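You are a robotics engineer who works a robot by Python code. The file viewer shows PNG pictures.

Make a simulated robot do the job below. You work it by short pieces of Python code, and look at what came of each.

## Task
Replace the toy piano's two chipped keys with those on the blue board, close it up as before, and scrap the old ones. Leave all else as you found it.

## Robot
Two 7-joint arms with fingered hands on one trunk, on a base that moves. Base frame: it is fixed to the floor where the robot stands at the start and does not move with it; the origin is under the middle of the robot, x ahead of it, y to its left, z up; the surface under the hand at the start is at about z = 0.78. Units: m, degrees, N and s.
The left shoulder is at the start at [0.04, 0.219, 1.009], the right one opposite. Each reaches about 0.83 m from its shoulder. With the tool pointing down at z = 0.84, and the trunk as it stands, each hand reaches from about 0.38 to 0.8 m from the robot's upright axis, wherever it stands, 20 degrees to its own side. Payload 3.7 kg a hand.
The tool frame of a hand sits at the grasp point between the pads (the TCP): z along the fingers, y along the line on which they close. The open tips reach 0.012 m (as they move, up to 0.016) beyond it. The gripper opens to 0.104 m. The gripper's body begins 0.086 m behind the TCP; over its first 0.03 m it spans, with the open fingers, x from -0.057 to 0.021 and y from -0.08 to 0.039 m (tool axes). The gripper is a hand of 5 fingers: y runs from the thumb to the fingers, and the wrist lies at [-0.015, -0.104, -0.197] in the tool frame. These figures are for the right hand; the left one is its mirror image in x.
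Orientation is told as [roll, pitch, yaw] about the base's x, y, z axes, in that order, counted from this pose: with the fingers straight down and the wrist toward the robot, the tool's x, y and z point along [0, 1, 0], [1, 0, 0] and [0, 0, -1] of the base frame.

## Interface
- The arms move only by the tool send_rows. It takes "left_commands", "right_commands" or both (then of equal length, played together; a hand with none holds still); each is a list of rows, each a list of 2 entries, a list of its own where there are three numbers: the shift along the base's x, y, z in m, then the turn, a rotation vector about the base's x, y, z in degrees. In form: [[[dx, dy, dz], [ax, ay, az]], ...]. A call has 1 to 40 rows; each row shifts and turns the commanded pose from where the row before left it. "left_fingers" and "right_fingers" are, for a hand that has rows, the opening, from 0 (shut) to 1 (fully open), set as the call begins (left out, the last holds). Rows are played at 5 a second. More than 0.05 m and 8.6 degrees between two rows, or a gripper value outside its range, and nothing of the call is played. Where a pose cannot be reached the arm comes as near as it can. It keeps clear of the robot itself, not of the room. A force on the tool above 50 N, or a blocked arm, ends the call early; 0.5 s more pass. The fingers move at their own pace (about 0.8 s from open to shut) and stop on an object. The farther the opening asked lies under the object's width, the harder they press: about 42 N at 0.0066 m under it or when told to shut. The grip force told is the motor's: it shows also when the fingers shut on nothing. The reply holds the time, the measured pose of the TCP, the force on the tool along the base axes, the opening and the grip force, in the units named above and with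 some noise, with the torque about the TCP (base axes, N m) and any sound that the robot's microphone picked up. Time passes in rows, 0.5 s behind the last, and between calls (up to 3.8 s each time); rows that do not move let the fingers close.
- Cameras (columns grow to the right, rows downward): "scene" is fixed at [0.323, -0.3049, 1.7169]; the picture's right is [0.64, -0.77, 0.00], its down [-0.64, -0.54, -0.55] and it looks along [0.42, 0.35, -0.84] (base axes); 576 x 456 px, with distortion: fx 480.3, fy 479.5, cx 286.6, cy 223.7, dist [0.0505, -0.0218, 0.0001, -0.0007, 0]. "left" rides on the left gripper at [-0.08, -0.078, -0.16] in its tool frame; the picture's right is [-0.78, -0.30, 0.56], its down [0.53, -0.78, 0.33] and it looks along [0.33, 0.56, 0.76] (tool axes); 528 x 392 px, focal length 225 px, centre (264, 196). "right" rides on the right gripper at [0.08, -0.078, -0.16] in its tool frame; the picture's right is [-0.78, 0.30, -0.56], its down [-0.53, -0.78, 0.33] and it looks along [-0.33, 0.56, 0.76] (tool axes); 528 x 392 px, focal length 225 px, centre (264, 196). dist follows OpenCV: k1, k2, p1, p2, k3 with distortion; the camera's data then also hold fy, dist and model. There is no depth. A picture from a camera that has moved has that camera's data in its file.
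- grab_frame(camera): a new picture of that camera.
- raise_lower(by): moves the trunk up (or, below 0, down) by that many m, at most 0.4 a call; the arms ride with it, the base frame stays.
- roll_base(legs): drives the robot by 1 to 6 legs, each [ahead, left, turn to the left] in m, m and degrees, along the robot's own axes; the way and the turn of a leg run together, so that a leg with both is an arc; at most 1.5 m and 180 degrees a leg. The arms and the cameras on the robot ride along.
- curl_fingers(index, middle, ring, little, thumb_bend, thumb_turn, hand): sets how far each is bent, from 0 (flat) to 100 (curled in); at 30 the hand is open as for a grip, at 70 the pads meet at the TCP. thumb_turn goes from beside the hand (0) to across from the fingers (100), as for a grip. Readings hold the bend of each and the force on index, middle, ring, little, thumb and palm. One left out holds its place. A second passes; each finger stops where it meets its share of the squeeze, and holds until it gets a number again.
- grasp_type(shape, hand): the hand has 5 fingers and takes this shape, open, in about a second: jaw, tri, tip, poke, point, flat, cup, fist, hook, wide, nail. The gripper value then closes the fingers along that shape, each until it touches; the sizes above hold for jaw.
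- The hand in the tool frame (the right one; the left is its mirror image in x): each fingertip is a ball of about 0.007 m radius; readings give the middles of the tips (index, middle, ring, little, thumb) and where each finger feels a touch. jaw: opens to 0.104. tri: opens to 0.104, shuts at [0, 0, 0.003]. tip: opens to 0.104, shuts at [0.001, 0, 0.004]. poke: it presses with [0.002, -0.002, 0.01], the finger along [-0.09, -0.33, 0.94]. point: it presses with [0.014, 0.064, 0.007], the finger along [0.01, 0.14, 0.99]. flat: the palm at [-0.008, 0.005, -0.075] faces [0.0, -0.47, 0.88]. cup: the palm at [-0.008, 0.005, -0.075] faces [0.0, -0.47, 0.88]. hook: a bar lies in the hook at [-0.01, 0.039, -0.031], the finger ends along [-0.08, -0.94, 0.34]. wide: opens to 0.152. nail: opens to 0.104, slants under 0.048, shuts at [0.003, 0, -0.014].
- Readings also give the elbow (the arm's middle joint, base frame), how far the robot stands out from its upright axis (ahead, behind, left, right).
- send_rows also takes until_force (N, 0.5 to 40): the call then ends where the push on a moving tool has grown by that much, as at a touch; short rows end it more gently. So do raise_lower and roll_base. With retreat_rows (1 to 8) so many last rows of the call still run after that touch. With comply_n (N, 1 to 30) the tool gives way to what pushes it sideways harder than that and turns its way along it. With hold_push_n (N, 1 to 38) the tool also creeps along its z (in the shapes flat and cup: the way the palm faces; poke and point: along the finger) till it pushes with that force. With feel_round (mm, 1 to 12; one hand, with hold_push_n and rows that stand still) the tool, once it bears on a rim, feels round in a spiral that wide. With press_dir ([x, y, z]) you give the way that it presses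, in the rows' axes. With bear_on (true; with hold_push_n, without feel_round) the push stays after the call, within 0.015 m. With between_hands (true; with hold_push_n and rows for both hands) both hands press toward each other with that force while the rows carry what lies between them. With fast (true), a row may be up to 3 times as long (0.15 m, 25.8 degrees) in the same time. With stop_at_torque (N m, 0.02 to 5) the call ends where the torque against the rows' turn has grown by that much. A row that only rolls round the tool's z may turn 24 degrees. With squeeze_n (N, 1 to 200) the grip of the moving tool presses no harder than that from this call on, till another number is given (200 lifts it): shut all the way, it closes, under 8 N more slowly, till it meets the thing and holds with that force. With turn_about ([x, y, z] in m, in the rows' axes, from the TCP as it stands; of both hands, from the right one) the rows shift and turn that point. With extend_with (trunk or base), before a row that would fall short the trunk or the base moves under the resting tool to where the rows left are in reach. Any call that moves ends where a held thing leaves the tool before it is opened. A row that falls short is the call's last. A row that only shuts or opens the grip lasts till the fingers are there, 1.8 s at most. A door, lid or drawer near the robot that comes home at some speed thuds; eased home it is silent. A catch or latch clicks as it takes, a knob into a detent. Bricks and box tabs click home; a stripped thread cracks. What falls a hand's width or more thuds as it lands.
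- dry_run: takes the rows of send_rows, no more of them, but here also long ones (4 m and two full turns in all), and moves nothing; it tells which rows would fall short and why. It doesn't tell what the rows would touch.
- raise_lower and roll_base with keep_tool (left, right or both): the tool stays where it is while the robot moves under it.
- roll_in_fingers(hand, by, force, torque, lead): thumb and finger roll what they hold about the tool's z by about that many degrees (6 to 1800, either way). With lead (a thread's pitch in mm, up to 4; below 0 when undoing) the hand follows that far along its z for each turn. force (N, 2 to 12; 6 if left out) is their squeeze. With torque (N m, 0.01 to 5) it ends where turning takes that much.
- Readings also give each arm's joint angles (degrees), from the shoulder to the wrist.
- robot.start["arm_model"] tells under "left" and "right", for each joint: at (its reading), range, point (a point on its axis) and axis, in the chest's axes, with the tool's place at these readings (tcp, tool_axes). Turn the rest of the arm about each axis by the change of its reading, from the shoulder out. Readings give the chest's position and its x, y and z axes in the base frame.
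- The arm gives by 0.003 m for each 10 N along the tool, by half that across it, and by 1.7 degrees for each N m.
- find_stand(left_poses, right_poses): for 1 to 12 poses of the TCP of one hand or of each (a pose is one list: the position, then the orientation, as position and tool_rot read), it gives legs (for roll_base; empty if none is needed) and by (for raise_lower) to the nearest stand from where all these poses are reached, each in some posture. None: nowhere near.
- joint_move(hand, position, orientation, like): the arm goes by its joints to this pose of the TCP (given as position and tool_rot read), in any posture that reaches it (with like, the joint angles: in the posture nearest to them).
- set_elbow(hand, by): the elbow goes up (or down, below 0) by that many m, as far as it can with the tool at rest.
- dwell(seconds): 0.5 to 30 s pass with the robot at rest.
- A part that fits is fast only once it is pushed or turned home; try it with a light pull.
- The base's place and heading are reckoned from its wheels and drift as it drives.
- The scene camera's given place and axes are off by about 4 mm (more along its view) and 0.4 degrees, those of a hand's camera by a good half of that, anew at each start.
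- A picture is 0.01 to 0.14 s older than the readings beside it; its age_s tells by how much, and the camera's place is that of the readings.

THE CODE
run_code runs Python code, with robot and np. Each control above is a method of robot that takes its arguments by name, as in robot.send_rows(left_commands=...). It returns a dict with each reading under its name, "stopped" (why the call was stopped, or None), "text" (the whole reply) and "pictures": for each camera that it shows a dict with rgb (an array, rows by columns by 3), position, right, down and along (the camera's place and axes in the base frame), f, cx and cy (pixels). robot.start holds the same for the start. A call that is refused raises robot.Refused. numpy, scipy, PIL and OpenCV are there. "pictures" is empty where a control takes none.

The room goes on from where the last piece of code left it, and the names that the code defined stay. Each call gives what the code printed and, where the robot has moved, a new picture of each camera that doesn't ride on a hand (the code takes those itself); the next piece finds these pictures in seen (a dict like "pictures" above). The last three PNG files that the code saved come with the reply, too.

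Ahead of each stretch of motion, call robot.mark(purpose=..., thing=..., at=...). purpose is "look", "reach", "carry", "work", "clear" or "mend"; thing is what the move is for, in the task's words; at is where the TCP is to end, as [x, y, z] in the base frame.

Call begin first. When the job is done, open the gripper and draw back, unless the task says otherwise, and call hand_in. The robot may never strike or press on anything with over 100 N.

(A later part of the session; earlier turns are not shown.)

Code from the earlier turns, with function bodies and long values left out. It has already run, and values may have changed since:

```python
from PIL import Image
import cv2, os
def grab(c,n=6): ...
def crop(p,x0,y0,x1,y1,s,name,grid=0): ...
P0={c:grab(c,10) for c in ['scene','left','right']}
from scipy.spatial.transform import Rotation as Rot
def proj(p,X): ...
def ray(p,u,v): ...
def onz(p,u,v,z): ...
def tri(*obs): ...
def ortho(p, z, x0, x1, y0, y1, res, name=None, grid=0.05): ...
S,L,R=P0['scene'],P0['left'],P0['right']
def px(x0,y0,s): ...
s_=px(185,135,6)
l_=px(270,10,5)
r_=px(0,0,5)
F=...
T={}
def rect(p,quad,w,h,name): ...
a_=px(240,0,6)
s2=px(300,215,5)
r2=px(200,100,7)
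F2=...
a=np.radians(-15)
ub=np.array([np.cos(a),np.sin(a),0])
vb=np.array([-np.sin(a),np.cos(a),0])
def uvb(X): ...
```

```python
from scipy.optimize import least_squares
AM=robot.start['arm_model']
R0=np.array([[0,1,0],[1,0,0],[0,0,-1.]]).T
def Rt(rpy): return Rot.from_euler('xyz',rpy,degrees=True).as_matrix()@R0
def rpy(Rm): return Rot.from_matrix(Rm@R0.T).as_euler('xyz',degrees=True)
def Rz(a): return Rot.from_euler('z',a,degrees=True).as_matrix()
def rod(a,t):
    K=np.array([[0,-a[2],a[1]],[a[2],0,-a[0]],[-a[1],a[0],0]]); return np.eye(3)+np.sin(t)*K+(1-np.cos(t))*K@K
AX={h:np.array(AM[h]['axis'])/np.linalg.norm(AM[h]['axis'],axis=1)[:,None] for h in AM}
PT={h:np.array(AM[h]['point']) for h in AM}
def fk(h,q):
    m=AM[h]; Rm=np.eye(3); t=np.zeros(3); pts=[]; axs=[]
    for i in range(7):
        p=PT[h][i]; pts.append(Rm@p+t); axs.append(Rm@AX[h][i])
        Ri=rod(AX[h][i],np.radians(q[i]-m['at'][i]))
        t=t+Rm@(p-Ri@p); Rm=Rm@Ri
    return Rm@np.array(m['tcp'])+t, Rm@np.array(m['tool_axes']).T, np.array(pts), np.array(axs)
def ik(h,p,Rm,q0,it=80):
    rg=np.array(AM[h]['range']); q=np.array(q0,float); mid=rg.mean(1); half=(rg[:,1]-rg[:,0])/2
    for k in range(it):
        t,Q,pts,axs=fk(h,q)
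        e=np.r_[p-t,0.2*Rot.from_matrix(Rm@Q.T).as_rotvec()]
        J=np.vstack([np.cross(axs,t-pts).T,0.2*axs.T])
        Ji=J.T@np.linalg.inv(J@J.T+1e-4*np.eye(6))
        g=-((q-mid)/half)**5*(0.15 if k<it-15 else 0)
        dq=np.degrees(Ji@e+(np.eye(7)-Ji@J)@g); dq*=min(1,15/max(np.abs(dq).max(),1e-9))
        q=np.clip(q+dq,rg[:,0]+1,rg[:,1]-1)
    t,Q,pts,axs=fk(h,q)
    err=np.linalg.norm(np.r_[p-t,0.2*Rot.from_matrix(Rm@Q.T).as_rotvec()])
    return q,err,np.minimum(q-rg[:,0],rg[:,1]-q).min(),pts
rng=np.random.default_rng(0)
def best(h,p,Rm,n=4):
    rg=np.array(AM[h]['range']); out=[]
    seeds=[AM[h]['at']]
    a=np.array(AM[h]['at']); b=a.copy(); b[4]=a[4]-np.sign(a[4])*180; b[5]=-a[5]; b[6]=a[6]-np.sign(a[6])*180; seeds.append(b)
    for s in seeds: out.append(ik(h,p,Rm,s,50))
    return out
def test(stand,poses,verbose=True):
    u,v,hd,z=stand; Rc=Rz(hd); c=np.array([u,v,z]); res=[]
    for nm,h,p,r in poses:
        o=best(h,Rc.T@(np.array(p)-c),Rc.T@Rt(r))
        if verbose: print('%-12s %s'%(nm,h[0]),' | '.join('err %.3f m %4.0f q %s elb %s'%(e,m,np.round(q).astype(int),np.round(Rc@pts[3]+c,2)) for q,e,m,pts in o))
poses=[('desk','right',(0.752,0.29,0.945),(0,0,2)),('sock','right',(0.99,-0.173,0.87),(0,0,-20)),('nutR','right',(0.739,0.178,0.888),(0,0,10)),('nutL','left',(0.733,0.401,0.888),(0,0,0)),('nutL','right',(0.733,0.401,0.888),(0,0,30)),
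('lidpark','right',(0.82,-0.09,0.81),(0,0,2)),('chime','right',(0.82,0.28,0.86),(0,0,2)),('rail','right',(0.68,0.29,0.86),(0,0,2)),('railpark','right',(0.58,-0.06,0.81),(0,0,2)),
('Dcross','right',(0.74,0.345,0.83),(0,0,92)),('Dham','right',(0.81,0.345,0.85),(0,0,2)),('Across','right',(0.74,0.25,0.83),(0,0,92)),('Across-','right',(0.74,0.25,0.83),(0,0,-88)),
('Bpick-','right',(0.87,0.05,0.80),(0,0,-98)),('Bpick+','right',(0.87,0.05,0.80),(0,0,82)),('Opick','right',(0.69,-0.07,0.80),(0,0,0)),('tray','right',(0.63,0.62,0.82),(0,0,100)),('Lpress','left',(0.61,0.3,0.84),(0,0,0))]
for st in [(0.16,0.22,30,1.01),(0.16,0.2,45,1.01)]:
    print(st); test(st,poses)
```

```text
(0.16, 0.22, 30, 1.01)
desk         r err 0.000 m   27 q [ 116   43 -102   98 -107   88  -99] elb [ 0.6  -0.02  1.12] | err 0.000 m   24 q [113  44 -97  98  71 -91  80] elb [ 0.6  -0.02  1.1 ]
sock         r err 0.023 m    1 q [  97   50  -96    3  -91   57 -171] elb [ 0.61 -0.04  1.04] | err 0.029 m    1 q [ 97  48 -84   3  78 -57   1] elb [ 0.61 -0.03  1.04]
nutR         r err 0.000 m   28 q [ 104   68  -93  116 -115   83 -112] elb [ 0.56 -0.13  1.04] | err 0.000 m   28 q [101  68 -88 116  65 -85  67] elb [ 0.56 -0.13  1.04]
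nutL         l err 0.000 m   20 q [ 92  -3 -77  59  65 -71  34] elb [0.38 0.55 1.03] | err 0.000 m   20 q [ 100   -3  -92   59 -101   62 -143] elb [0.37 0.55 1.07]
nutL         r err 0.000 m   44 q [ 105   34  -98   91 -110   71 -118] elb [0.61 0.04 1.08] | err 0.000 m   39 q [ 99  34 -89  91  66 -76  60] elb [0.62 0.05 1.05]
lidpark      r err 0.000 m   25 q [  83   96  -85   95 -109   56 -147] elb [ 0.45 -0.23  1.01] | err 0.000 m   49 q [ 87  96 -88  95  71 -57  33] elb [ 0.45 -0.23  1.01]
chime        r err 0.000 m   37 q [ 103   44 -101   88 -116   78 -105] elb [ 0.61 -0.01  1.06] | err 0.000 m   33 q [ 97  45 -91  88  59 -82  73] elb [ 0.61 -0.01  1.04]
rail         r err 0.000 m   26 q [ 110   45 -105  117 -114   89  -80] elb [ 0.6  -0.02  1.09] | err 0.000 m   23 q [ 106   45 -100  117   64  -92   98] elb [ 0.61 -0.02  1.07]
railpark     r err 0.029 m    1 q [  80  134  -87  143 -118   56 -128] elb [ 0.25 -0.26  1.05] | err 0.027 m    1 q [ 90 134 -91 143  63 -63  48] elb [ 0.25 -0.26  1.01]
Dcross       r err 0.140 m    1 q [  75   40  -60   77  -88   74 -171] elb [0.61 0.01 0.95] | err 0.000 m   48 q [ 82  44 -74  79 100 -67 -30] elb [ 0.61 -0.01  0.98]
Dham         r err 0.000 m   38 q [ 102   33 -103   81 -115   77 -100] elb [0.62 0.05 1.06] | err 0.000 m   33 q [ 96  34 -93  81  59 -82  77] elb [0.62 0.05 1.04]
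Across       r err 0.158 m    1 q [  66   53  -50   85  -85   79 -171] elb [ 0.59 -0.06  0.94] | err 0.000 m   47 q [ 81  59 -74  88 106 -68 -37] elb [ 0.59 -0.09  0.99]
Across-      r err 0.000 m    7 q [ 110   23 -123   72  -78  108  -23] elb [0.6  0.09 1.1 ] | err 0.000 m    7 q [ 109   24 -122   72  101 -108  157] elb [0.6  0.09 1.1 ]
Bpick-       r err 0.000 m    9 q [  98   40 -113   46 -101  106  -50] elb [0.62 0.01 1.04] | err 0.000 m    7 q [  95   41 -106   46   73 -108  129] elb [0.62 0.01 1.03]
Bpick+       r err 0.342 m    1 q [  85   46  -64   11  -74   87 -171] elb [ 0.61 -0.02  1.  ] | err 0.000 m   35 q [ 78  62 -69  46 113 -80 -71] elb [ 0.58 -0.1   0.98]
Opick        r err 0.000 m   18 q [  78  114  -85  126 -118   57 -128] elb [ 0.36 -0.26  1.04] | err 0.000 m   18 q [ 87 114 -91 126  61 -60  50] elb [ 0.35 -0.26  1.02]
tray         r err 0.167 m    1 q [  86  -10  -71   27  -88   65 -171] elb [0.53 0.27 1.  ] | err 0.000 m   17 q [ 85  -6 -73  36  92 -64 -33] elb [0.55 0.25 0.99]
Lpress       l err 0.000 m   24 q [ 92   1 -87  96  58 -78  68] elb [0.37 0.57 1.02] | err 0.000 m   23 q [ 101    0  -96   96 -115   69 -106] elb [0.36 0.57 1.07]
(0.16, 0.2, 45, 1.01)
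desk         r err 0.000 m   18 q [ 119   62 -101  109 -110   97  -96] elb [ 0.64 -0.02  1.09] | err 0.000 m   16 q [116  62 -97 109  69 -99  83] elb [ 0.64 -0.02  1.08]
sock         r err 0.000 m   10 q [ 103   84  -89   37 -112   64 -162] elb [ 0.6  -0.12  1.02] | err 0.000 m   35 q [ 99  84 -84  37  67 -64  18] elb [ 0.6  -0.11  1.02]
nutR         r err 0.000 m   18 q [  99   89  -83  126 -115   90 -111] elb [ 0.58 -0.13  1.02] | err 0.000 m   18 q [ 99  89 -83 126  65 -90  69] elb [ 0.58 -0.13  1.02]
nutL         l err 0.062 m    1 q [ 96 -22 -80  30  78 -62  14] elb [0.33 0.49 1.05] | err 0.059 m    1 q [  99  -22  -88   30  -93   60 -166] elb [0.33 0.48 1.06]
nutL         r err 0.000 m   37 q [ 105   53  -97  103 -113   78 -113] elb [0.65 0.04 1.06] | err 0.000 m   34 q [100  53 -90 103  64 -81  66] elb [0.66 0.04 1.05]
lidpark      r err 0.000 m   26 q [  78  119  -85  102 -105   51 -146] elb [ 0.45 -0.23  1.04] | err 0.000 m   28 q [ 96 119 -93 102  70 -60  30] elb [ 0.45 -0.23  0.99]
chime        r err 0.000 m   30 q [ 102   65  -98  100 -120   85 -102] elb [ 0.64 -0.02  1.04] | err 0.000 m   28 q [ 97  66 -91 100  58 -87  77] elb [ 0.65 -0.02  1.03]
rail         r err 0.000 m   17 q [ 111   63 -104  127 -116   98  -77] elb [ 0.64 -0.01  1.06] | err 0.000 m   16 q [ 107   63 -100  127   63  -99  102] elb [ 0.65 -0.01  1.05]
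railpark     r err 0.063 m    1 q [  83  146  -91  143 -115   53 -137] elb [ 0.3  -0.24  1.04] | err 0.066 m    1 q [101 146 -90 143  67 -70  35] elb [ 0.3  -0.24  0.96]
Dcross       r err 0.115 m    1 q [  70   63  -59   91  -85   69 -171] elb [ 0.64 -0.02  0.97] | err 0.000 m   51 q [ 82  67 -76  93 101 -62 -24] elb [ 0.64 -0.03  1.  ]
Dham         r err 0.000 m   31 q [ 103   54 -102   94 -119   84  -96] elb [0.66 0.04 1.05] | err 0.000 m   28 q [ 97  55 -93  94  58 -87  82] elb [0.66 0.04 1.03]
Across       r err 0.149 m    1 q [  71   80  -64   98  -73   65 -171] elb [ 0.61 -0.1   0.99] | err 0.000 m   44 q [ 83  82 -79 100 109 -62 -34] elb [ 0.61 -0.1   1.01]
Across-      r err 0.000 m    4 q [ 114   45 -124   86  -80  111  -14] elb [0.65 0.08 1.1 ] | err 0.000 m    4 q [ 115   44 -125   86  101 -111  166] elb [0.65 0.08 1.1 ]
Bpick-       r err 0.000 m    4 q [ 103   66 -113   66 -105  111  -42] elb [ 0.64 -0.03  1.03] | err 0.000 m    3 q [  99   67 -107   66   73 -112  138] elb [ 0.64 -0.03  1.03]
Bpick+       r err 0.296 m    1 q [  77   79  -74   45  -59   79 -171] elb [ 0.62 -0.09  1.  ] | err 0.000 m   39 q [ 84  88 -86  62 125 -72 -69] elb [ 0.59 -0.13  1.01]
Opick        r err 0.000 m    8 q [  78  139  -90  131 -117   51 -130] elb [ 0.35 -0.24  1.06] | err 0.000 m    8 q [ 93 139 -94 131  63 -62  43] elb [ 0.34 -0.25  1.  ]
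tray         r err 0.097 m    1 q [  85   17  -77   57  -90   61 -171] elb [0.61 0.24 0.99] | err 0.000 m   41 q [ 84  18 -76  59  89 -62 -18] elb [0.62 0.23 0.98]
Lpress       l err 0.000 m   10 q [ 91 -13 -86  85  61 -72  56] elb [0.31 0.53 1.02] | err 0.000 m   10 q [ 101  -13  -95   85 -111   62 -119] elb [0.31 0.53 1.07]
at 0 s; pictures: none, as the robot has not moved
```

```python
poses=[('desk','right',(0.752,0.29,0.945),(0,0,2)),('deskup','right',(0.752,0.29,1.0),(0,0,2)),('sock','right',(0.99,-0.173,0.87),(0,0,-15)),('sockup','right',(0.99,-0.173,0.93),(0,0,-15)),('nutR','right',(0.739,0.178,0.888),(0,0,10)),('nutL','left',(0.733,0.401,0.888),(0,0,10)),
('lidpark','right',(0.82,-0.09,0.81),(0,0,2)),('chimepark','right',(0.8,0.6,0.82),(0,0,2)),('rail','right',(0.68,0.29,0.86),(0,0,2)),('railpark','right',(0.6,-0.05,0.81),(0,0,2)),('railfront','right',(0.53,0.29,0.81),(0,0,2)),
('Dcross','right',(0.74,0.345,0.83),(0,0,92)),('Bpick-','right',(0.87,0.05,0.80),(0,0,-98)),('Opick','right',(0.69,-0.07,0.80),(0,0,0)),('tray','right',(0.63,0.66,0.82),(0,0,10)),('Lpress','left',(0.61,0.25,0.84),(0,0,0))]
for st in [(0.165,0.19,35,1.01),(0.165,0.17,32,1.04)]:
    print(st); test(st,poses)
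```

```text
(0.165, 0.19, 35, 1.01)
desk         r err 0.000 m   25 q [ 118   45 -103   99 -107   90  -96] elb [ 0.62 -0.02  1.12] | err 0.000 m   22 q [114  46 -98  99  71 -93  83] elb [ 0.62 -0.02  1.1 ]
deskup       r err 0.000 m   22 q [ 124   43 -103   94 -101   93 -101] elb [ 0.61 -0.01  1.14] | err 0.000 m   20 q [121  43 -99  94  76 -95  79] elb [ 0.61 -0.01  1.13]
sock         r err 0.000 m    6 q [ 100   69  -93   32 -103   61 -166] elb [ 0.6  -0.13  1.03] | err 0.000 m   30 q [ 96  69 -82  32  71 -63  14] elb [ 0.6  -0.13  1.03]
sockup       r err 0.003 m    1 q [ 110   63  -95   22 -104   66 -171] elb [ 0.6  -0.1   1.06] | err 0.000 m   20 q [105  63 -80  22  66 -68   7] elb [ 0.61 -0.1   1.06]
nutR         r err 0.000 m   25 q [ 105   71  -93  119 -115   87 -108] elb [ 0.59 -0.14  1.04] | err 0.000 m   25 q [102  71 -89 119  64 -88  72] elb [ 0.59 -0.14  1.04]
nutL         l err 0.000 m   14 q [ 93  -9 -79  54  63 -71  39] elb [0.36 0.51 1.03] | err 0.000 m   15 q [ 101   -8  -93   54 -103   64 -138] elb [0.36 0.51 1.07]
lidpark      r err 0.000 m   31 q [  81  103  -84  101 -111   57 -141] elb [ 0.46 -0.25  1.02] | err 0.000 m   43 q [ 88 103 -89 101  68 -58  38] elb [ 0.46 -0.25  1.01]
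chimepark    r err 0.046 m   11 q [  91  -12 -102   18 -113   69 -110] elb [0.52 0.28 1.01] | err 0.046 m   11 q [ 90 -12 -98  18  62 -69  70] elb [0.52 0.28 1.01]
rail         r err 0.000 m   24 q [ 111   46 -107  117 -113   91  -76] elb [ 0.63 -0.02  1.09] | err 0.000 m   21 q [ 107   46 -102  117   65  -94  103] elb [ 0.63 -0.02  1.08]
railpark     r err 0.052 m    1 q [  81  134  -87  143 -121   60 -121] elb [ 0.29 -0.28  1.04] | err 0.050 m    1 q [ 89 134 -90 143  59 -66  56] elb [ 0.29 -0.28  1.01]
railfront    r err 0.000 m    7 q [ 117   26 -116  137 -107   92  -38] elb [0.61 0.08 1.13] | err 0.000 m    7 q [ 112   28 -111  137   71  -97  140] elb [0.62 0.08 1.11]
Dcross       r err 0.123 m    1 q [  75   45  -62   81  -88   71 -171] elb [ 0.63 -0.01  0.96] | err 0.000 m   50 q [ 82  48 -75  83  99 -65 -26] elb [ 0.63 -0.02  0.98]
Bpick-       r err 0.000 m    8 q [ 100   47 -115   54  -99  107  -44] elb [ 0.63 -0.01  1.04] | err 0.000 m    5 q [  97   47 -109   54   77 -110  136] elb [ 0.64 -0.02  1.03]
Opick        r err 0.000 m   13 q [  78  120  -86  131 -121   58 -123] elb [ 0.37 -0.28  1.04] | err 0.000 m   13 q [ 88 120 -92 131  59 -62  54] elb [ 0.37 -0.28  1.02]
tray         r err 0.155 m    1 q [  91  -22  -99    3 -114   72 -113] elb [0.48 0.31 1.01] | err 0.155 m    1 q [ 90 -22 -88   3  54 -73  67] elb [0.48 0.31 1.01]
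Lpress       l err 0.000 m   16 q [ 93  -7 -88  92  59 -77  68] elb [0.36 0.52 1.03] | err 0.000 m   15 q [ 102   -8  -96   92 -114   68 -107] elb [0.36 0.52 1.07]
(0.165, 0.17, 32, 1.04)
desk         r err 0.000 m   28 q [ 113   38 -104   96 -109   87  -93] elb [ 0.61 -0.02  1.14] | err 0.000 m   25 q [109  39 -98  96  68 -90  85] elb [ 0.62 -0.02  1.12]
deskup       r err 0.000 m   26 q [ 119   36 -103   91 -103   89  -98] elb [ 0.6  -0.02  1.17] | err 0.000 m   23 q [116  37 -98  91  74 -92  81] elb [ 0.61 -0.02  1.15]
sock         r err 0.000 m   12 q [  95   64  -93   34 -102   57 -160] elb [ 0.59 -0.15  1.05] | err 0.000 m   32 q [ 91  64 -82  34  72 -59  19] elb [ 0.59 -0.15  1.04]
sockup       r err 0.000 m    7 q [ 104   61  -94   29 -103   64 -165] elb [ 0.6  -0.14  1.08] | err 0.000 m   27 q [ 99  61 -81  29  68 -66  15] elb [ 0.6  -0.13  1.07]
nutR         r err 0.000 m   28 q [ 102   63  -96  116 -119   83 -103] elb [ 0.59 -0.14  1.07] | err 0.000 m   28 q [ 98  63 -90 116  60 -84  76] elb [ 0.59 -0.14  1.06]
nutL         l err 0.000 m   21 q [ 89  -2 -78  60  59 -71  41] elb [0.36 0.52 1.04] | err 0.000 m   22 q [  98   -1  -95   60 -106   62 -135] elb [0.36 0.52 1.08]
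lidpark      r err 0.000 m   37 q [  79   95  -87  101 -116   54 -135] elb [ 0.47 -0.27  1.04] | err 0.000 m   43 q [ 82  95 -89 101  64 -55  45] elb [ 0.47 -0.27  1.04]
chimepark    r err 0.072 m    8 q [  88  -15 -104   18 -115   65 -107] elb [0.52 0.25 1.03] | err 0.071 m    8 q [  87  -15 -101   18   62  -65   73] elb [0.52 0.25 1.02]
rail         r err 0.000 m   28 q [ 107   38 -108  112 -116   87  -74] elb [ 0.62 -0.01  1.11] | err 0.000 m   23 q [ 102   39 -101  112   61  -92  104] elb [ 0.63 -0.02  1.09]
railpark     r err 0.057 m    1 q [  77  122  -92  143 -134   62 -108] elb [ 0.34 -0.31  1.07] | err 0.056 m    1 q [ 80 122 -94 143  47 -63  71] elb [ 0.34 -0.31  1.06]
railfront    r err 0.000 m   13 q [ 111   19 -117  131 -112   90  -38] elb [0.6  0.08 1.14] | err 0.000 m   13 q [ 104   22 -111  131   65  -98  139] elb [0.62 0.07 1.11]
Dcross       r err 0.133 m    1 q [  75   37  -66   74  -89   68 -171] elb [ 0.63 -0.01  0.98] | err 0.000 m   52 q [ 79  40 -75  76  96 -63 -28] elb [ 0.63 -0.02  1.  ]
Bpick-       r err 0.000 m   10 q [  94   37 -113   46  -99  105  -45] elb [ 0.63 -0.01  1.05] | err 0.000 m    8 q [  91   38 -105   46   75 -107  135] elb [ 0.63 -0.01  1.04]
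Opick        r err 0.000 m   13 q [  76  111  -89  131 -129   58 -113] elb [ 0.4  -0.3   1.06] | err 0.000 m   13 q [ 81 111 -93 131  51 -60  65] elb [ 0.4  -0.3   1.05]
tray         r err 0.212 m    1 q [  87  -22 -102    3 -115   70 -110] elb [0.48 0.27 1.02] | err 0.212 m    1 q [ 87 -22 -96   3  58 -71  70] elb [0.48 0.27 1.02]
Lpress       l err 0.000 m   22 q [ 87  -1 -88  96  53 -78  68] elb [0.36 0.52 1.02] | err 0.000 m   21 q [  98   -2  -98   96 -119   67 -105] elb [0.36 0.52 1.08]
at 0 s; pictures: none, as the robot has not moved
```

```python
import pickle
pickle.dump(P0,open('P0.pkl','wb'))
def show(r,hands=('right',)):
    print('stopped:',r['stopped'],'t',r['clock'])
    for h in hands:
        print(h,'pos',r[h+'_position'],'rot',r[h+'_tool_rot'],'F',r[h+'_contact_force'],'Tq',r[h+'_torque'],'gap',r[h+'_finger_gap'],'grip',r[h+'_gripper_force'],'ff',r[h+'_finger forces'])
        print('   q',r[h+'_joint angles'],'elbow(bench)',uvb(np.array(r[h+'_elbow'])))
    print('   base',r['robot x, y, heading'],'chest',r['chest position'])
    known=set(robot.start.keys())
    ex={k:v for k,v in r.items() if k not in known}
    if ex: print('   extra',ex)
th=np.radians(22.3); D=Rz(0.3)[:2,:2]@np.array([0.2111+0.0007,0.1505-0.0019])
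V=np.array([[np.sin(th),-(1-np.cos(th))],[1-np.cos(th),np.sin(th)]])/th
leg=np.linalg.solve(V,D); print(leg)
robot.mark(purpose='reach',thing='music desk on the toy piano',at=[0.80,0.086,0.94])
r=robot.roll_base(legs=[[float(leg[0]),float(leg[1]),22.3]])
print(r['text'])
P1={c:grab(c,6) for c in ['scene','left','right']}
crop(P1['right'],0,0,528,392,2,'a.png',20)
crop(P1['left'],0,0,528,392,2,'b.png',20)
```

```text
[0.2375 0.1067]
clock: 2.5
left_position: [0.6166, 0.5895, 1.0562]
left_tool_rot: [-0.2, 0.1, 22.5]
left_contact_force: [0.0, -1.1, 0.6]
left_torque: [0.02, -0.01, -0.01]
left_finger_gap: 0.1037
left_gripper_force: 0.0
left_shape: jaw
left_bend: [30.0, 30.0, 30.0, 30.0, 30.0, 97.0]
left_finger forces: [0.0, 0.0, 0.0, 0.1, 0.0, 0.0]
left_fingertips: [[-0.0062, 0.0579, 0.0027], [0.0107, 0.0587, 0.0045], [0.0278, 0.06, 0.0], [0.0429, 0.0572, -0.0187], [0.0, -0.0586, 0.0018]]
left_joint angles: [100.6, 42.7, -57.0, 86.9, 69.8, -102.6, 36.5]
left_elbow: [0.3065, 0.6449, 1.0622]
right_position: [0.7032, 0.2051, 1.0337]
right_tool_rot: [0.0, 0.2, 22.5]
right_contact_force: [-0.2, 0.1, -0.1]
right_torque: [-0.03, 0.0, -0.04]
right_finger_gap: 0.1037
right_gripper_force: 0.0
right_shape: jaw
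right_bend: [30.0, 30.0, 30.0, 30.0, 30.0, 97.0]
right_finger forces: [0.0, 0.0, 0.1, 0.0, 0.0, 0.0]
right_fingertips: [[0.0061, 0.0575, 0.0035], [-0.0121, 0.0586, 0.0037], [-0.0286, 0.0587, -0.0006], [-0.0427, 0.0574, -0.0186], [-0.0008, -0.0596, 0.0015]]
right_joint angles: [119.5, 39.7, -84.2, 104.5, -95.2, 92.5, -115.6]
right_elbow: [0.6115, -0.1237, 1.14]
trunk travel left (down, up): [-0.246, 0.226]
robot x, y, heading: [0.2124, 0.1512, 22.7]
stands out: [0.62, 0.42, 0.5, 0.472]
chest position: [0.2116, 0.15, 1.0073]
chest axes: [[0.9239, 0.3827, -0.0016], [-0.3827, 0.9239, -0.0003], [0.0014, 0.0009, 1.0]]
at 2 s; pictures: scene, a.png, b.png
```

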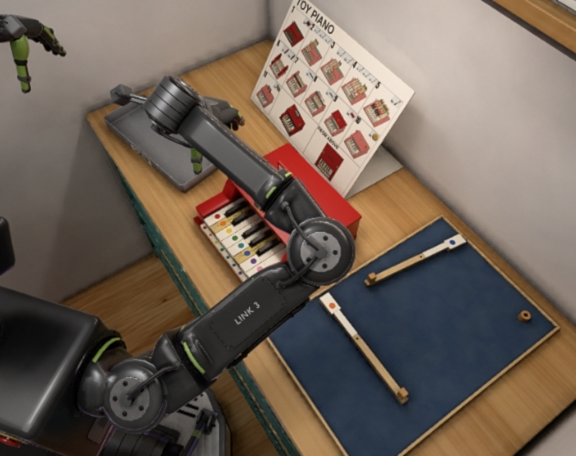

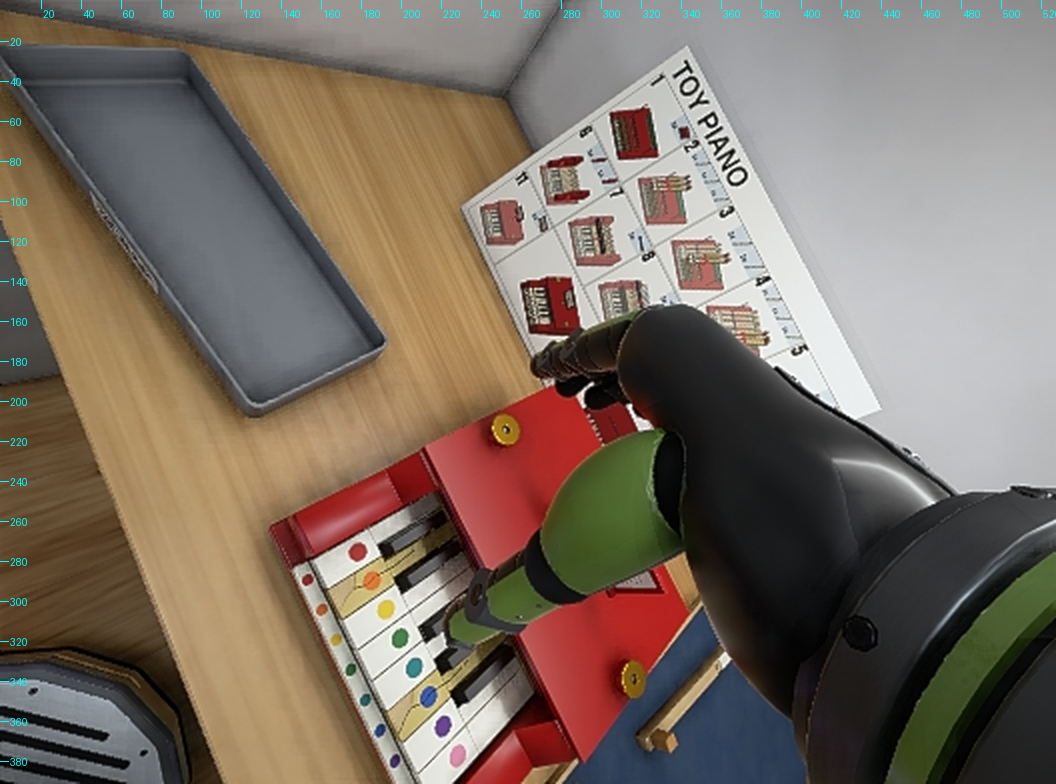

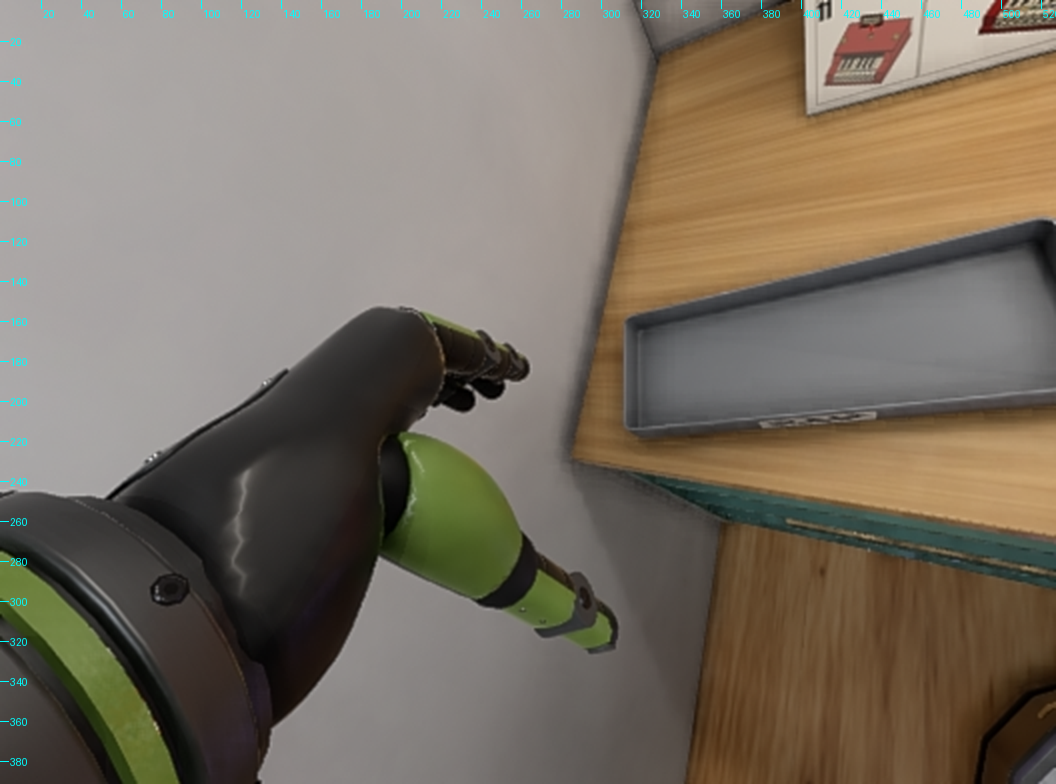

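```python
ps=[robot.grab_frame(camera='right')['pictures']['right'] for i in range(5)]
for p in ps: print(p['position'],p['along'],p['right'])
def grab(c,n=6):
    ps=[robot.grab_frame(camera=c)['pictures'][c] for i in range(n)]
    p=dict(ps[-1]); p['rgb']=np.mean([q['rgb'].astype(np.float32) for q in ps],0).round().astype(np.uint8)
    for k in ('position','right','down','along'): p[k]=np.mean([q[k] for q in ps],0)
    p['cam']=c
    return p
P1={c:grab(c,8) for c in ['scene','left','right']}
crop(P1['right'],125,180,385,392,5,'a.png',10)
crop(P1['right'],225,15,445,215,6,'b.png',10)
crop(P1['right'],0,0,210,220,5,'c.png',10)
```

```text
[0.6022 0.2515 1.1933] [ 0.6372 -0.0979 -0.7644] [ 0.5728 -0.6034  0.5548]
[0.6022 0.2515 1.1933] [ 0.6372 -0.0979 -0.7644] [ 0.5728 -0.6034  0.5548]
[0.6022 0.2515 1.1933] [ 0.6372 -0.0979 -0.7644] [ 0.5728 -0.6034  0.5548]
[0.6022 0.2515 1.1933] [ 0.6372 -0.0979 -0.7644] [ 0.5728 -0.6034  0.5548]
[0.6022 0.2515 1.1933] [ 0.6372 -0.0979 -0.7644] [ 0.5728 -0.6034  0.5548]
at 2 s; pictures: a.png, b.png, c.png
```

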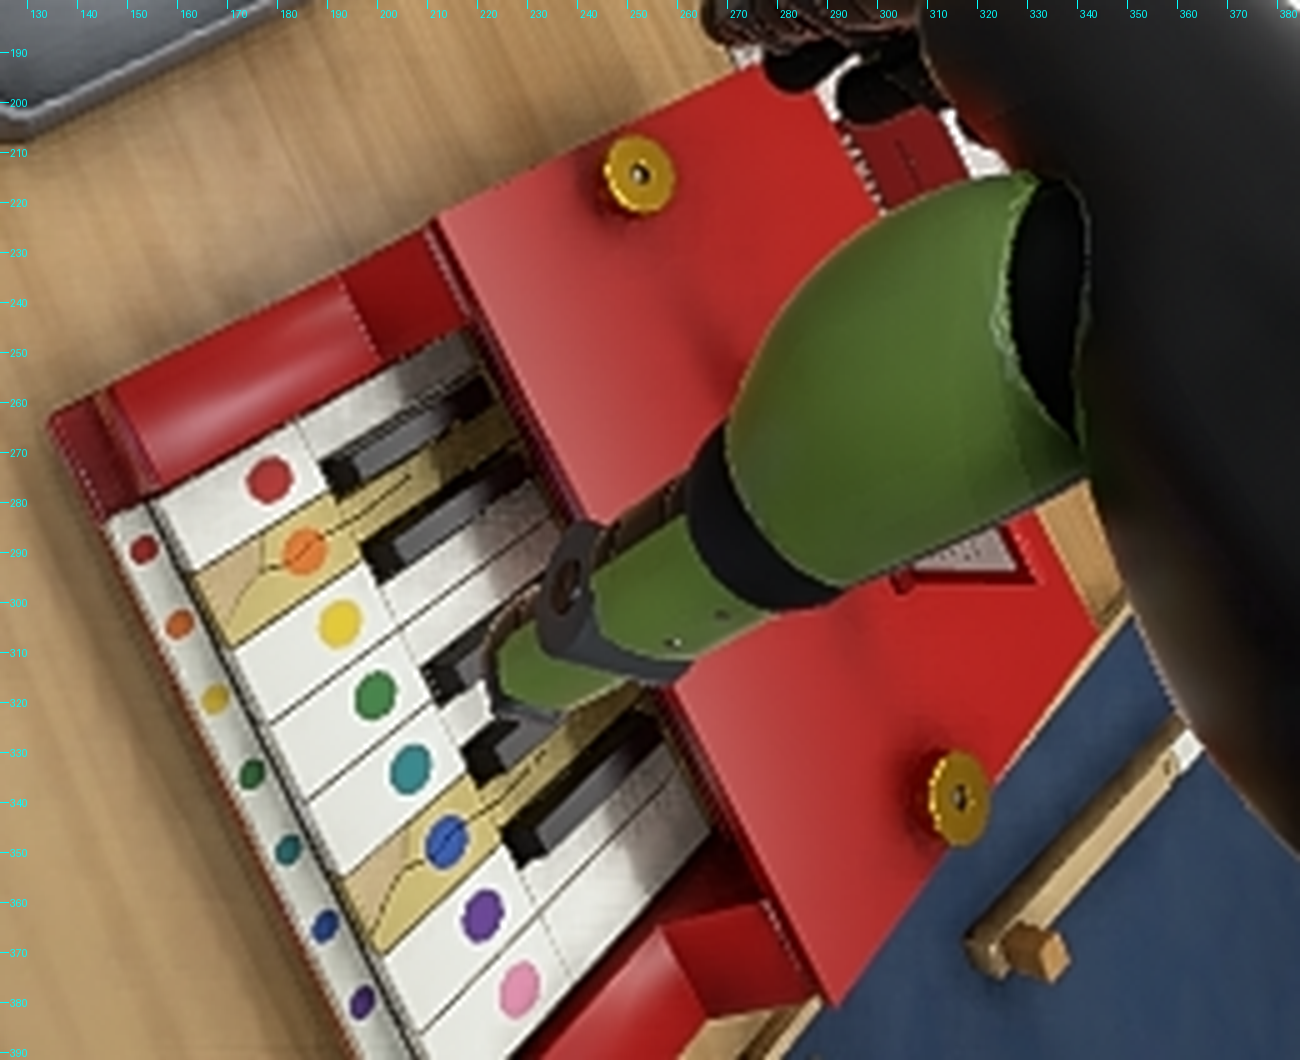

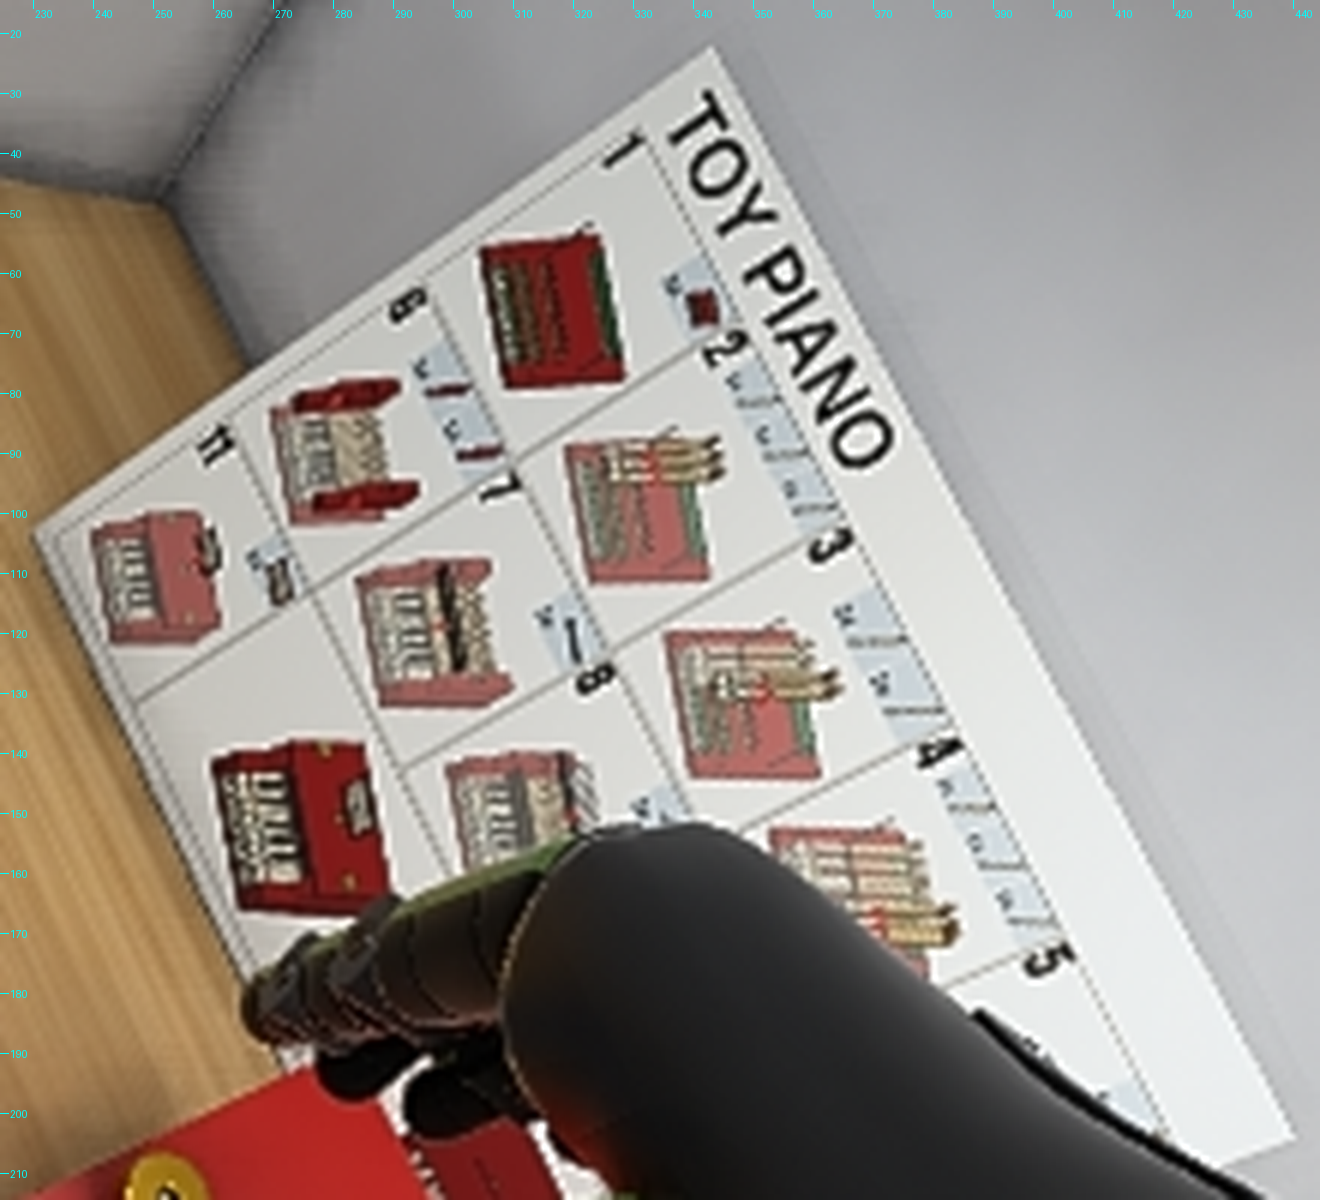

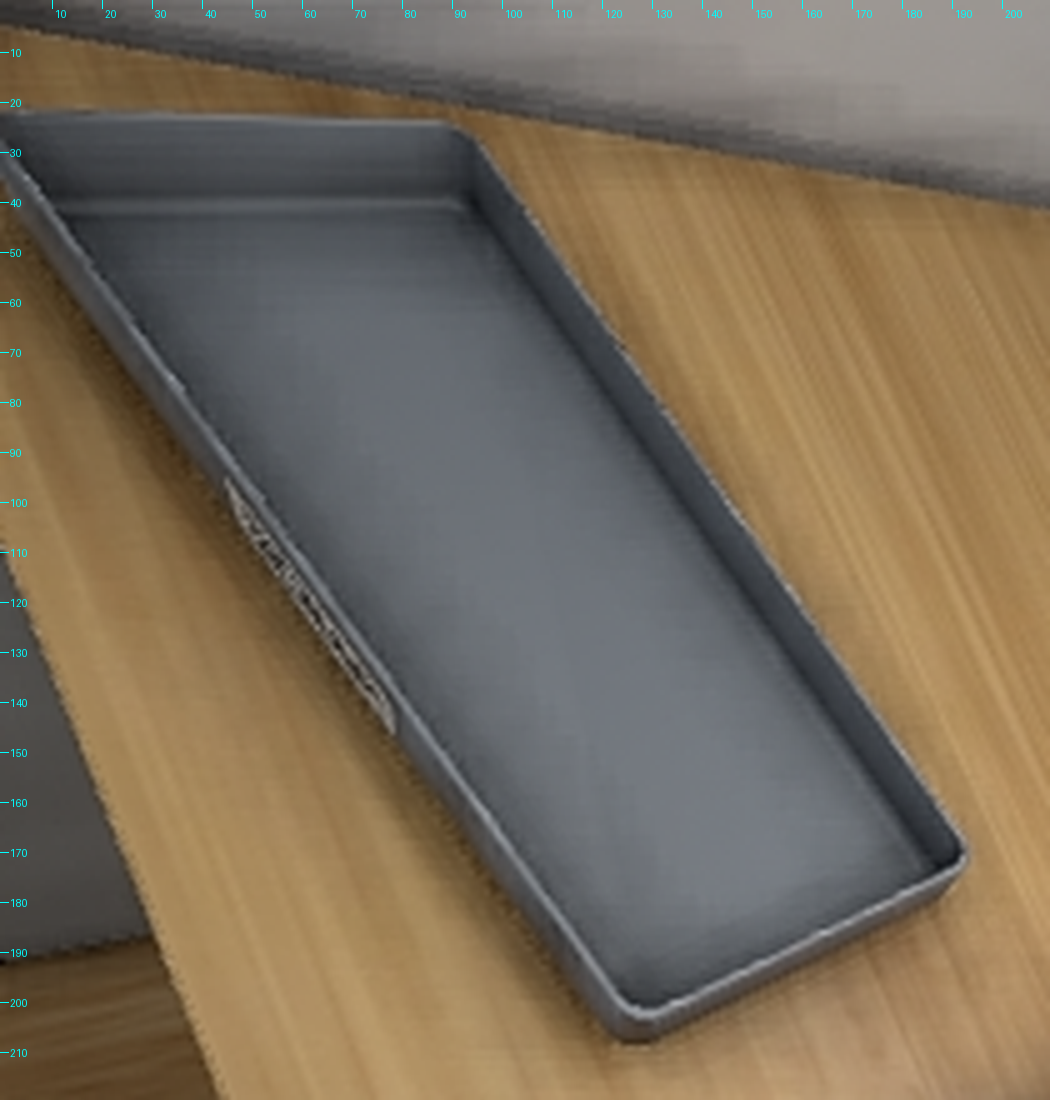

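```python
PICS={}; OBS={}
def addpic(pid,p,cam,stand=1):
    p=dict(p); p['cam']=cam; p['stand']=stand; PICS[pid]=p
addpic('S0',S,'scene',1); addpic('L0',L,'left',0); addpic('R0',R,'right',0); addpic('R1',P1['right'],'right'); addpic('L1',P1['left'],'left')
def addobs(pid,f,d,sig=0.4):
    for k,q in d.items():
        if q: OBS[(pid,k)]=(*f(*q[:2]),q[2] if len(q)>2 else sig)
rough={'baseFR':2,'baseFL':2,'cheekRfr':.8,'cheekLfl':.8,'deskTL':.8,'deskTR':.8,'deskBL':.8,'deskBR':.8,'lidFL':.6,'lidFR':.6,'lidBL':.6,'lidBR':.6}
for i,(pid,f) in enumerate((('S0',s_),('L0',l_),('R0',r_))):
    addobs(pid,f,{k:(*v[i],rough.get(k,0.3)) for k,v in F.items() if v[i]})
addobs('S0',s2,{k:v[0] for k,v in F2.items()}); addobs('R0',r2,{k:v[1] for k,v in F2.items()})
addobs('R1',px(125,180,5),{'red':(269,480),'orange':(304,551),'yellow':(340,622),'green':(375,695),'teal':(411,768),'blue':(446,841),'purple':(483,915),'pink':(519,989),'sred':(144,549),'nutL':(639,174),'nutR':(958,797),'lidFL':(438,217,.6),'lidFR':(838,1004,.6),'lidBR':(1098,635,.8),'Bhole':(1168,767,.6),'Bham':(1050,956,.6),'deskTR':(1038,585,.8)},0.3)
addobs('R1',px(225,15,6),{'cardTL':(711,45),'cardBL':(34,537),'cardTR':(1295,1137)},.6)
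addobs('L0',px(150,0,6),{'cardTL':(48,315),'cardBL':(450,875)},.6)
addobs('S0',a_,{'cardTR':(1050,548),'cardBL':(62,592)},.6)
addobs('L1',px(0,0,2),{'cardBL':(807,115)},.7)
ZG=[['red','orange','yellow','green','teal','blue','purple','pink'],['lidFL','lidFR','lidBL','lidBR'],['nutL','nutR'],['Odot','Bdot','Ofl','Ofr'],['Ohole','Bhole']]
CAL={'scene':np.zeros(6),'left':np.zeros(6),'right':np.zeros(6),'st':np.zeros(3)}
def fix(p,cal=None,dp=None):
    cal=cal or CAL; c=cal[p['cam']]
    if dp is not None: c=c+dp
    M=np.stack([p['right'],p['down'],p['along']],1); U,_,Vt=np.linalg.svd(M); M=U@Vt
    pos=p['position']+M@c[:3]; M=M@Rot.from_rotvec(c[3:]).as_matrix()
    if p.get('stand',1)==0:
        Z=Rz(np.degrees(cal['st'][2])); pos=Z@pos+np.r_[cal['st'][:2],0]; M=Z@M
    q=dict(p); q.update(position=pos,right=M[:,0],down=M[:,1],along=M[:,2])
    if p['cam']!='scene': q['cx']=p['cx']-0.5; q['cy']=p['cy']-0.5
    return q
PTS={}; EXTRA=[]; DP={}
def BA(verbose=True):
    cnt={}
    for (pid,k) in OBS: cnt.setdefault(k,[]).append(pid)
    names=[k for k in cnt if len(cnt[k])>1]; idx={k:i for i,k in enumerate(names)}
    for k in names:
        if k not in PTS: PTS[k]=tri(*[(fix(PICS[pid]),*OBS[(pid,k)][:2]) for pid in cnt[k]])[0]
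    pids=sorted({pid for pid,k in OBS if k in idx}); hp=[p for p in pids if PICS[p]['cam']!='scene']
    O={pid:([idx[k] for (q,k) in OBS if q==pid and k in idx],np.array([OBS[(q,k)] for (q,k) in OBS if q==pid and k in idx])) for pid in pids}
    def un(x):
        cal={'scene':x[:6],'left':x[6:12],'right':x[12:18],'st':x[18:21]}
        dp={p:x[21+6*i:27+6*i] for i,p in enumerate(hp)}
        return cal,dp,x[21+6*len(hp):].reshape(-1,3)
    def res(x):
        cal,dp,X=un(x); o=[cal['scene']/np.r_[.008,.008,.01,[np.radians(.6)]*3],cal['left']/np.r_[[.002]*3,[np.radians(.25)]*3],cal['right']/np.r_[[.002]*3,[np.radians(.25)]*3],cal['st']/[.01,.01,.02]]
        for p in hp: o.append(dp[p]/np.r_[[.0003]*3,[np.radians(.08)]*3])
        for pid in pids:
            ii,a=O[pid]; o.append(((proj(fix(PICS[pid],cal,dp.get(pid)),X[ii])-a[:,:2])/a[:,2:]).ravel())
        for g in ZG:
            z=np.array([X[idx[k],2] for k in g if k in idx])
            if len(z)>1: o.append((z-z.mean())/0.0003)
        for f in EXTRA: o.append(np.ravel(f(cal,lambda k:X[idx[k]])))
        return np.concatenate(o)
    x0=np.r_[CAL['scene'],CAL['left'],CAL['right'],CAL['st'],np.concatenate([DP.get(p,np.zeros(6)) for p in hp]),np.array([PTS[k] for k in names]).ravel()]
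    s=least_squares(res,x0,x_scale=1e-3,loss='soft_l1',f_scale=2,max_nfev=30)
    cal,dp,X=un(s.x); CAL.update(cal); DP.update(dp)
    for k in names: PTS[k]=X[idx[k]]
    C=np.linalg.inv(s.jac.T@s.jac); sd=np.sqrt(np.diag(C))
    global SD; SD={k:sd[21+6*len(hp):].reshape(-1,3)[idx[k]] for k in names}
    if verbose:
        for c in ('scene','left','right'): print(c,np.round(CAL[c][:3]*1e3,1),np.round(np.degrees(CAL[c][3:]),2))
        print('sd right',np.round(sd[12:15]*1e3,1),np.round(np.degrees(sd[15:18]),2),'st',CAL['st'])
        for pid in pids:
            ii,a=O[pid]; e=proj(fix(PICS[pid],cal,dp.get(pid)),X[ii])-a[:,:2]; n=np.linalg.norm(e,axis=1)
            print(pid,'rms %.2f'%np.sqrt((n**2).mean()),[(names[i],round(v,1)) for i,v in zip(ii,n) if v>1])
BA()
for k in PTS: print(k,PTS[k],np.round(SD[k]*1e3,1))
```

```text
scene [-2.2 -2.9  3.9] [-0.33  0.06 -0.34]
left [-0.9  0.   0.1] [ 0.03 -0.07  0.11]
right [0.3 1.  0.3] [-0.12 -0.1  -0.1 ]
sd right [1.6 1.7 1.5] [0.15 0.16 0.15] st [-0.0001  0.001   0.0019]
L0 rms 0.52 [('baseFL', np.float64(2.3))]
L1 rms 0.24 []
R0 rms 0.51 [('baseFR', np.float64(1.8)), ('baseFL', np.float64(1.2)), ('deskTR', np.float64(1.1))]
R1 rms 0.42 [('lidFR', np.float64(1.2)), ('deskTR', np.float64(1.2))]
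S0 rms 0.33 []
nutL [0.8112 0.2003 0.8888] [2.8 2.2 3.3]
nutR [ 0.7611 -0.018   0.8889] [2.6 3.5 3.2]
lidFL [0.7532 0.2304 0.8744] [2.5 2.1 3.4]
lidFR [ 0.695  -0.021   0.8744] [2.4 3.5 3.4]
lidBR [ 0.8589 -0.0582  0.8744] [3.5 3.9 3.4]
lidBL [0.9162 0.1942 0.8744] [3.9 2.6 3.4]
red [0.6806 0.1995 0.8274] [2.1 2.1 3.7]
orange [0.6755 0.1768 0.8273] [2.1 2.2 3.7]
yellow [0.6703 0.1538 0.8273] [2.1 2.3 3.7]
green [0.6651 0.1308 0.8274] [2.1 2.4 3.7]
teal [0.6598 0.108  0.8274] [2.1 2.6 3.7]
blue [0.6545 0.0852 0.8274] [2.1 2.7 3.7]
purple [0.6494 0.0622 0.8275] [2.2 2.9 3.7]
pink [0.6442 0.0393 0.8274] [2.2 3.  3.7]
sred [0.6469 0.2072 0.8136] [2.1 2.  3.9]
spink [0.6105 0.047  0.8133] [2.2 3.  3.8]
baseFR [0.596  0.0028 0.7995] [3.3 3.8 6.7]
baseFL [0.6548 0.2537 0.7991] [4.9 5.6 9.2]
cheekRfr [0.6074 0.0002 0.8349] [2.4 3.4 4. ]
cheekLfl [0.6641 0.2494 0.8358] [2.7 2.7 4.6]
deskTL [0.8112 0.1304 0.9539] [3.6 2.7 3.6]
deskTR [0.7897 0.0447 0.955 ] [2.9 3.1 3. ]
deskBL [0.8033 0.1324 0.9013] [3.5 2.7 3.7]
deskBR [0.7861 0.0453 0.8992] [3.2 3.2 3.6]
note [0.7986 0.0892 0.9243] [2.8 2.8 3. ]
Odot [ 0.6861 -0.1194  0.8034] [2.7 4.3 4.2]
Ohole [ 0.6634 -0.198   0.8025] [2.7 4.9 4.2]
Bdot [ 0.9769 -0.2292  0.8034] [4.9 5.5 4.2]
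Bhole [ 0.902  -0.1959  0.8025] [4.  5.1 4.2]
Bham [ 0.7839 -0.1454  0.8242] [3.1 4.6 3.9]
Ofl [ 0.7046 -0.0957  0.8034] [2.8 4.1 4.2]
Ofr [ 0.6824 -0.0898  0.8034] [2.7 4.1 4.2]
bdBL [ 1.0336 -0.1746  0.7911] [5.7 5.2 5.1]
cardTL [1.1703 0.3884 1.0471] [37.9 10.2  9.9]
cardBL [1.0358 0.4304 0.7855] [5.6 2.6 5. ]
cardTR [ 1.0677 -0.0116  1.0444] [4.9 3.9 2.7]
at 2 s; pictures: none, as the robot has not moved
```

```python
LAST=r
def state():
    global LAST
    LAST=robot.grab_frame(camera='scene'); return LAST
r=state(); print([k for k in r])
def cur(h,r=None):
    r=r or LAST; return np.array(r[h+'_position']),Rt(r[h+'_tool_rot'])
PA=-12.8
ua=Rz(PA)@[1,0,0]; va=Rz(PA)@[0,1,0]; za=np.array([0,0,1.])
def ori(yaw=0,pitch=0,roll=0):
    # yaw counted from the piano's axes; pitch>0: wrist leans away from the thumb side; roll>0: wrist leans to the right
    return Rz(PA+yaw)@Rot.from_euler('y',pitch,degrees=True).as_matrix()@Rot.from_euler('x',roll,degrees=True).as_matrix()@R0
def mkrows(p0,Q0,wps,v=0.04,w=7.5,smooth=True,long=False):
    segs=[]; p,Q=p0,Q0
    for wp in wps:
        p1=np.array(wp[0],float) if wp[0] is not None else p; Q1=wp[1] if len(wp)>1 and wp[1] is not None else Q
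        vv=wp[2] if len(wp)>2 else v
        rv=Rot.from_matrix(Q1@Q.T).as_rotvec(degrees=True)
        segs.append((p,Q,p1-p,rv,max(np.linalg.norm(p1-p)/vv,np.linalg.norm(rv)/w,1e-6))); p,Q=p1,Q1
    if long: return [[list(map(float,s[2])),list(map(float,s[3]))] for s in segs]
    Tt=np.r_[0,np.cumsum([s[4] for s in segs])]; n=max(1,int(np.ceil(Tt[-1]-1e-6)))
    Ps=[];Qs=[]
    for t in np.linspace(0,Tt[-1],n+1):
        i=min(np.searchsorted(Tt,t,side='right')-1,len(segs)-1); a,Qa,d,rv,Ls=segs[i]; f=(t-Tt[i])/Ls
        Ps.append(a+f*d); Qs.append(Rot.from_rotvec(f*rv,degrees=True).as_matrix()@Qa)
    if smooth and n>2:
        Ps=[Ps[0]]+Ps+[Ps[-1]]; Qs=[Qs[0]]+Qs+[Qs[-1]]
        Ps=[(a+b)/2 for a,b in zip(Ps,Ps[1:])]; Qs=[Rot.from_matrix([a,b]).mean().as_matrix() for a,b in zip(Qs,Qs[1:])]
    return [[[float(x) for x in Ps[i+1]-Ps[i]],[float(x) for x in Rot.from_matrix(Qs[i+1]@Qs[i].T).as_rotvec(degrees=True)]] for i in range(len(Ps)-1)]
def go(h,wps,fingers=None,v=0.04,w=7.5,smooth=True,quiet=False,pad=0,**kw):
    global LAST
    rows=mkrows(*cur(h),wps,v,w,smooth)+[[[0,0,0],[0,0,0]]]*pad
    assert len(rows)<=40,len(rows)
    a={h+'_commands':rows}
    if fingers is not None: a[h+'_fingers']=float(fingers)
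    LAST=robot.send_rows(**a,**kw)
    if not quiet or LAST['stopped']: show(LAST,(h,))
    for ln in LAST['text'].split('\n'):
        if not ln.startswith(('left_','right_','clock','trunk tr','robot x','stands out','chest')): print('  >',ln)
    return LAST
def dry(h,wps,long=True):
    o=robot.dry_run(**{h+'_commands':mkrows(*cur(h),wps,long=long)}); print(o['text']); return o
g=np.array([0.802,0.087,0.942]); sk=np.array([0.912,-0.4235,0.87])
for roll,yw in ((20,-60),(15,-55),(0,-30)):
    Q=ori(0,6,roll); Q2=Rz(yw)@Q
    print(roll,Q@[-0.015,-0.104,-0.197],Q2@[-0.015,-0.104,-0.197])
    dry('right',[(g+[0,0,.06],Q),(g,Q),(g+[0,0,.05],Q),(sk+[0,0,.06],Q2),(sk,Q2)])
```

```text
['stopped', 'text', 'taken', 'pictures']
20 [-0.1006 -0.0607  0.1899] [-0.1029  0.0567  0.1899]
Traceback (most recent call last):
  File "code12", line 48, in <module>
    dry('right',[(g+[0,0,.06],Q),(g,Q),(g+[0,0,.05],Q),(sk+[0,0,.06],Q2),(sk,Q2)])
    ~~~^^^^^^^^^^^^^^^^^^^^^^^^^^^^^^^^^^^^^^^^^^^^^^^^^^^^^^^^^^^^^^^^^^^^^^^^^^^
  File "code12", line 43, in dry
    o=robot.dry_run(**{h+'_commands':mkrows(*cur(h),wps,long=long)}); print(o['text']); return o
                                             ~~~^^^
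  File "code12", line 8, in cur
    r=r or LAST; return np.array(r[h+'_position']),Rt(r[h+'_tool_rot'])
                                 ~^^^^^^^^^^^^^^^
KeyError: 'right_position'
at 2 s; pictures: none, as the robot has not moved
```

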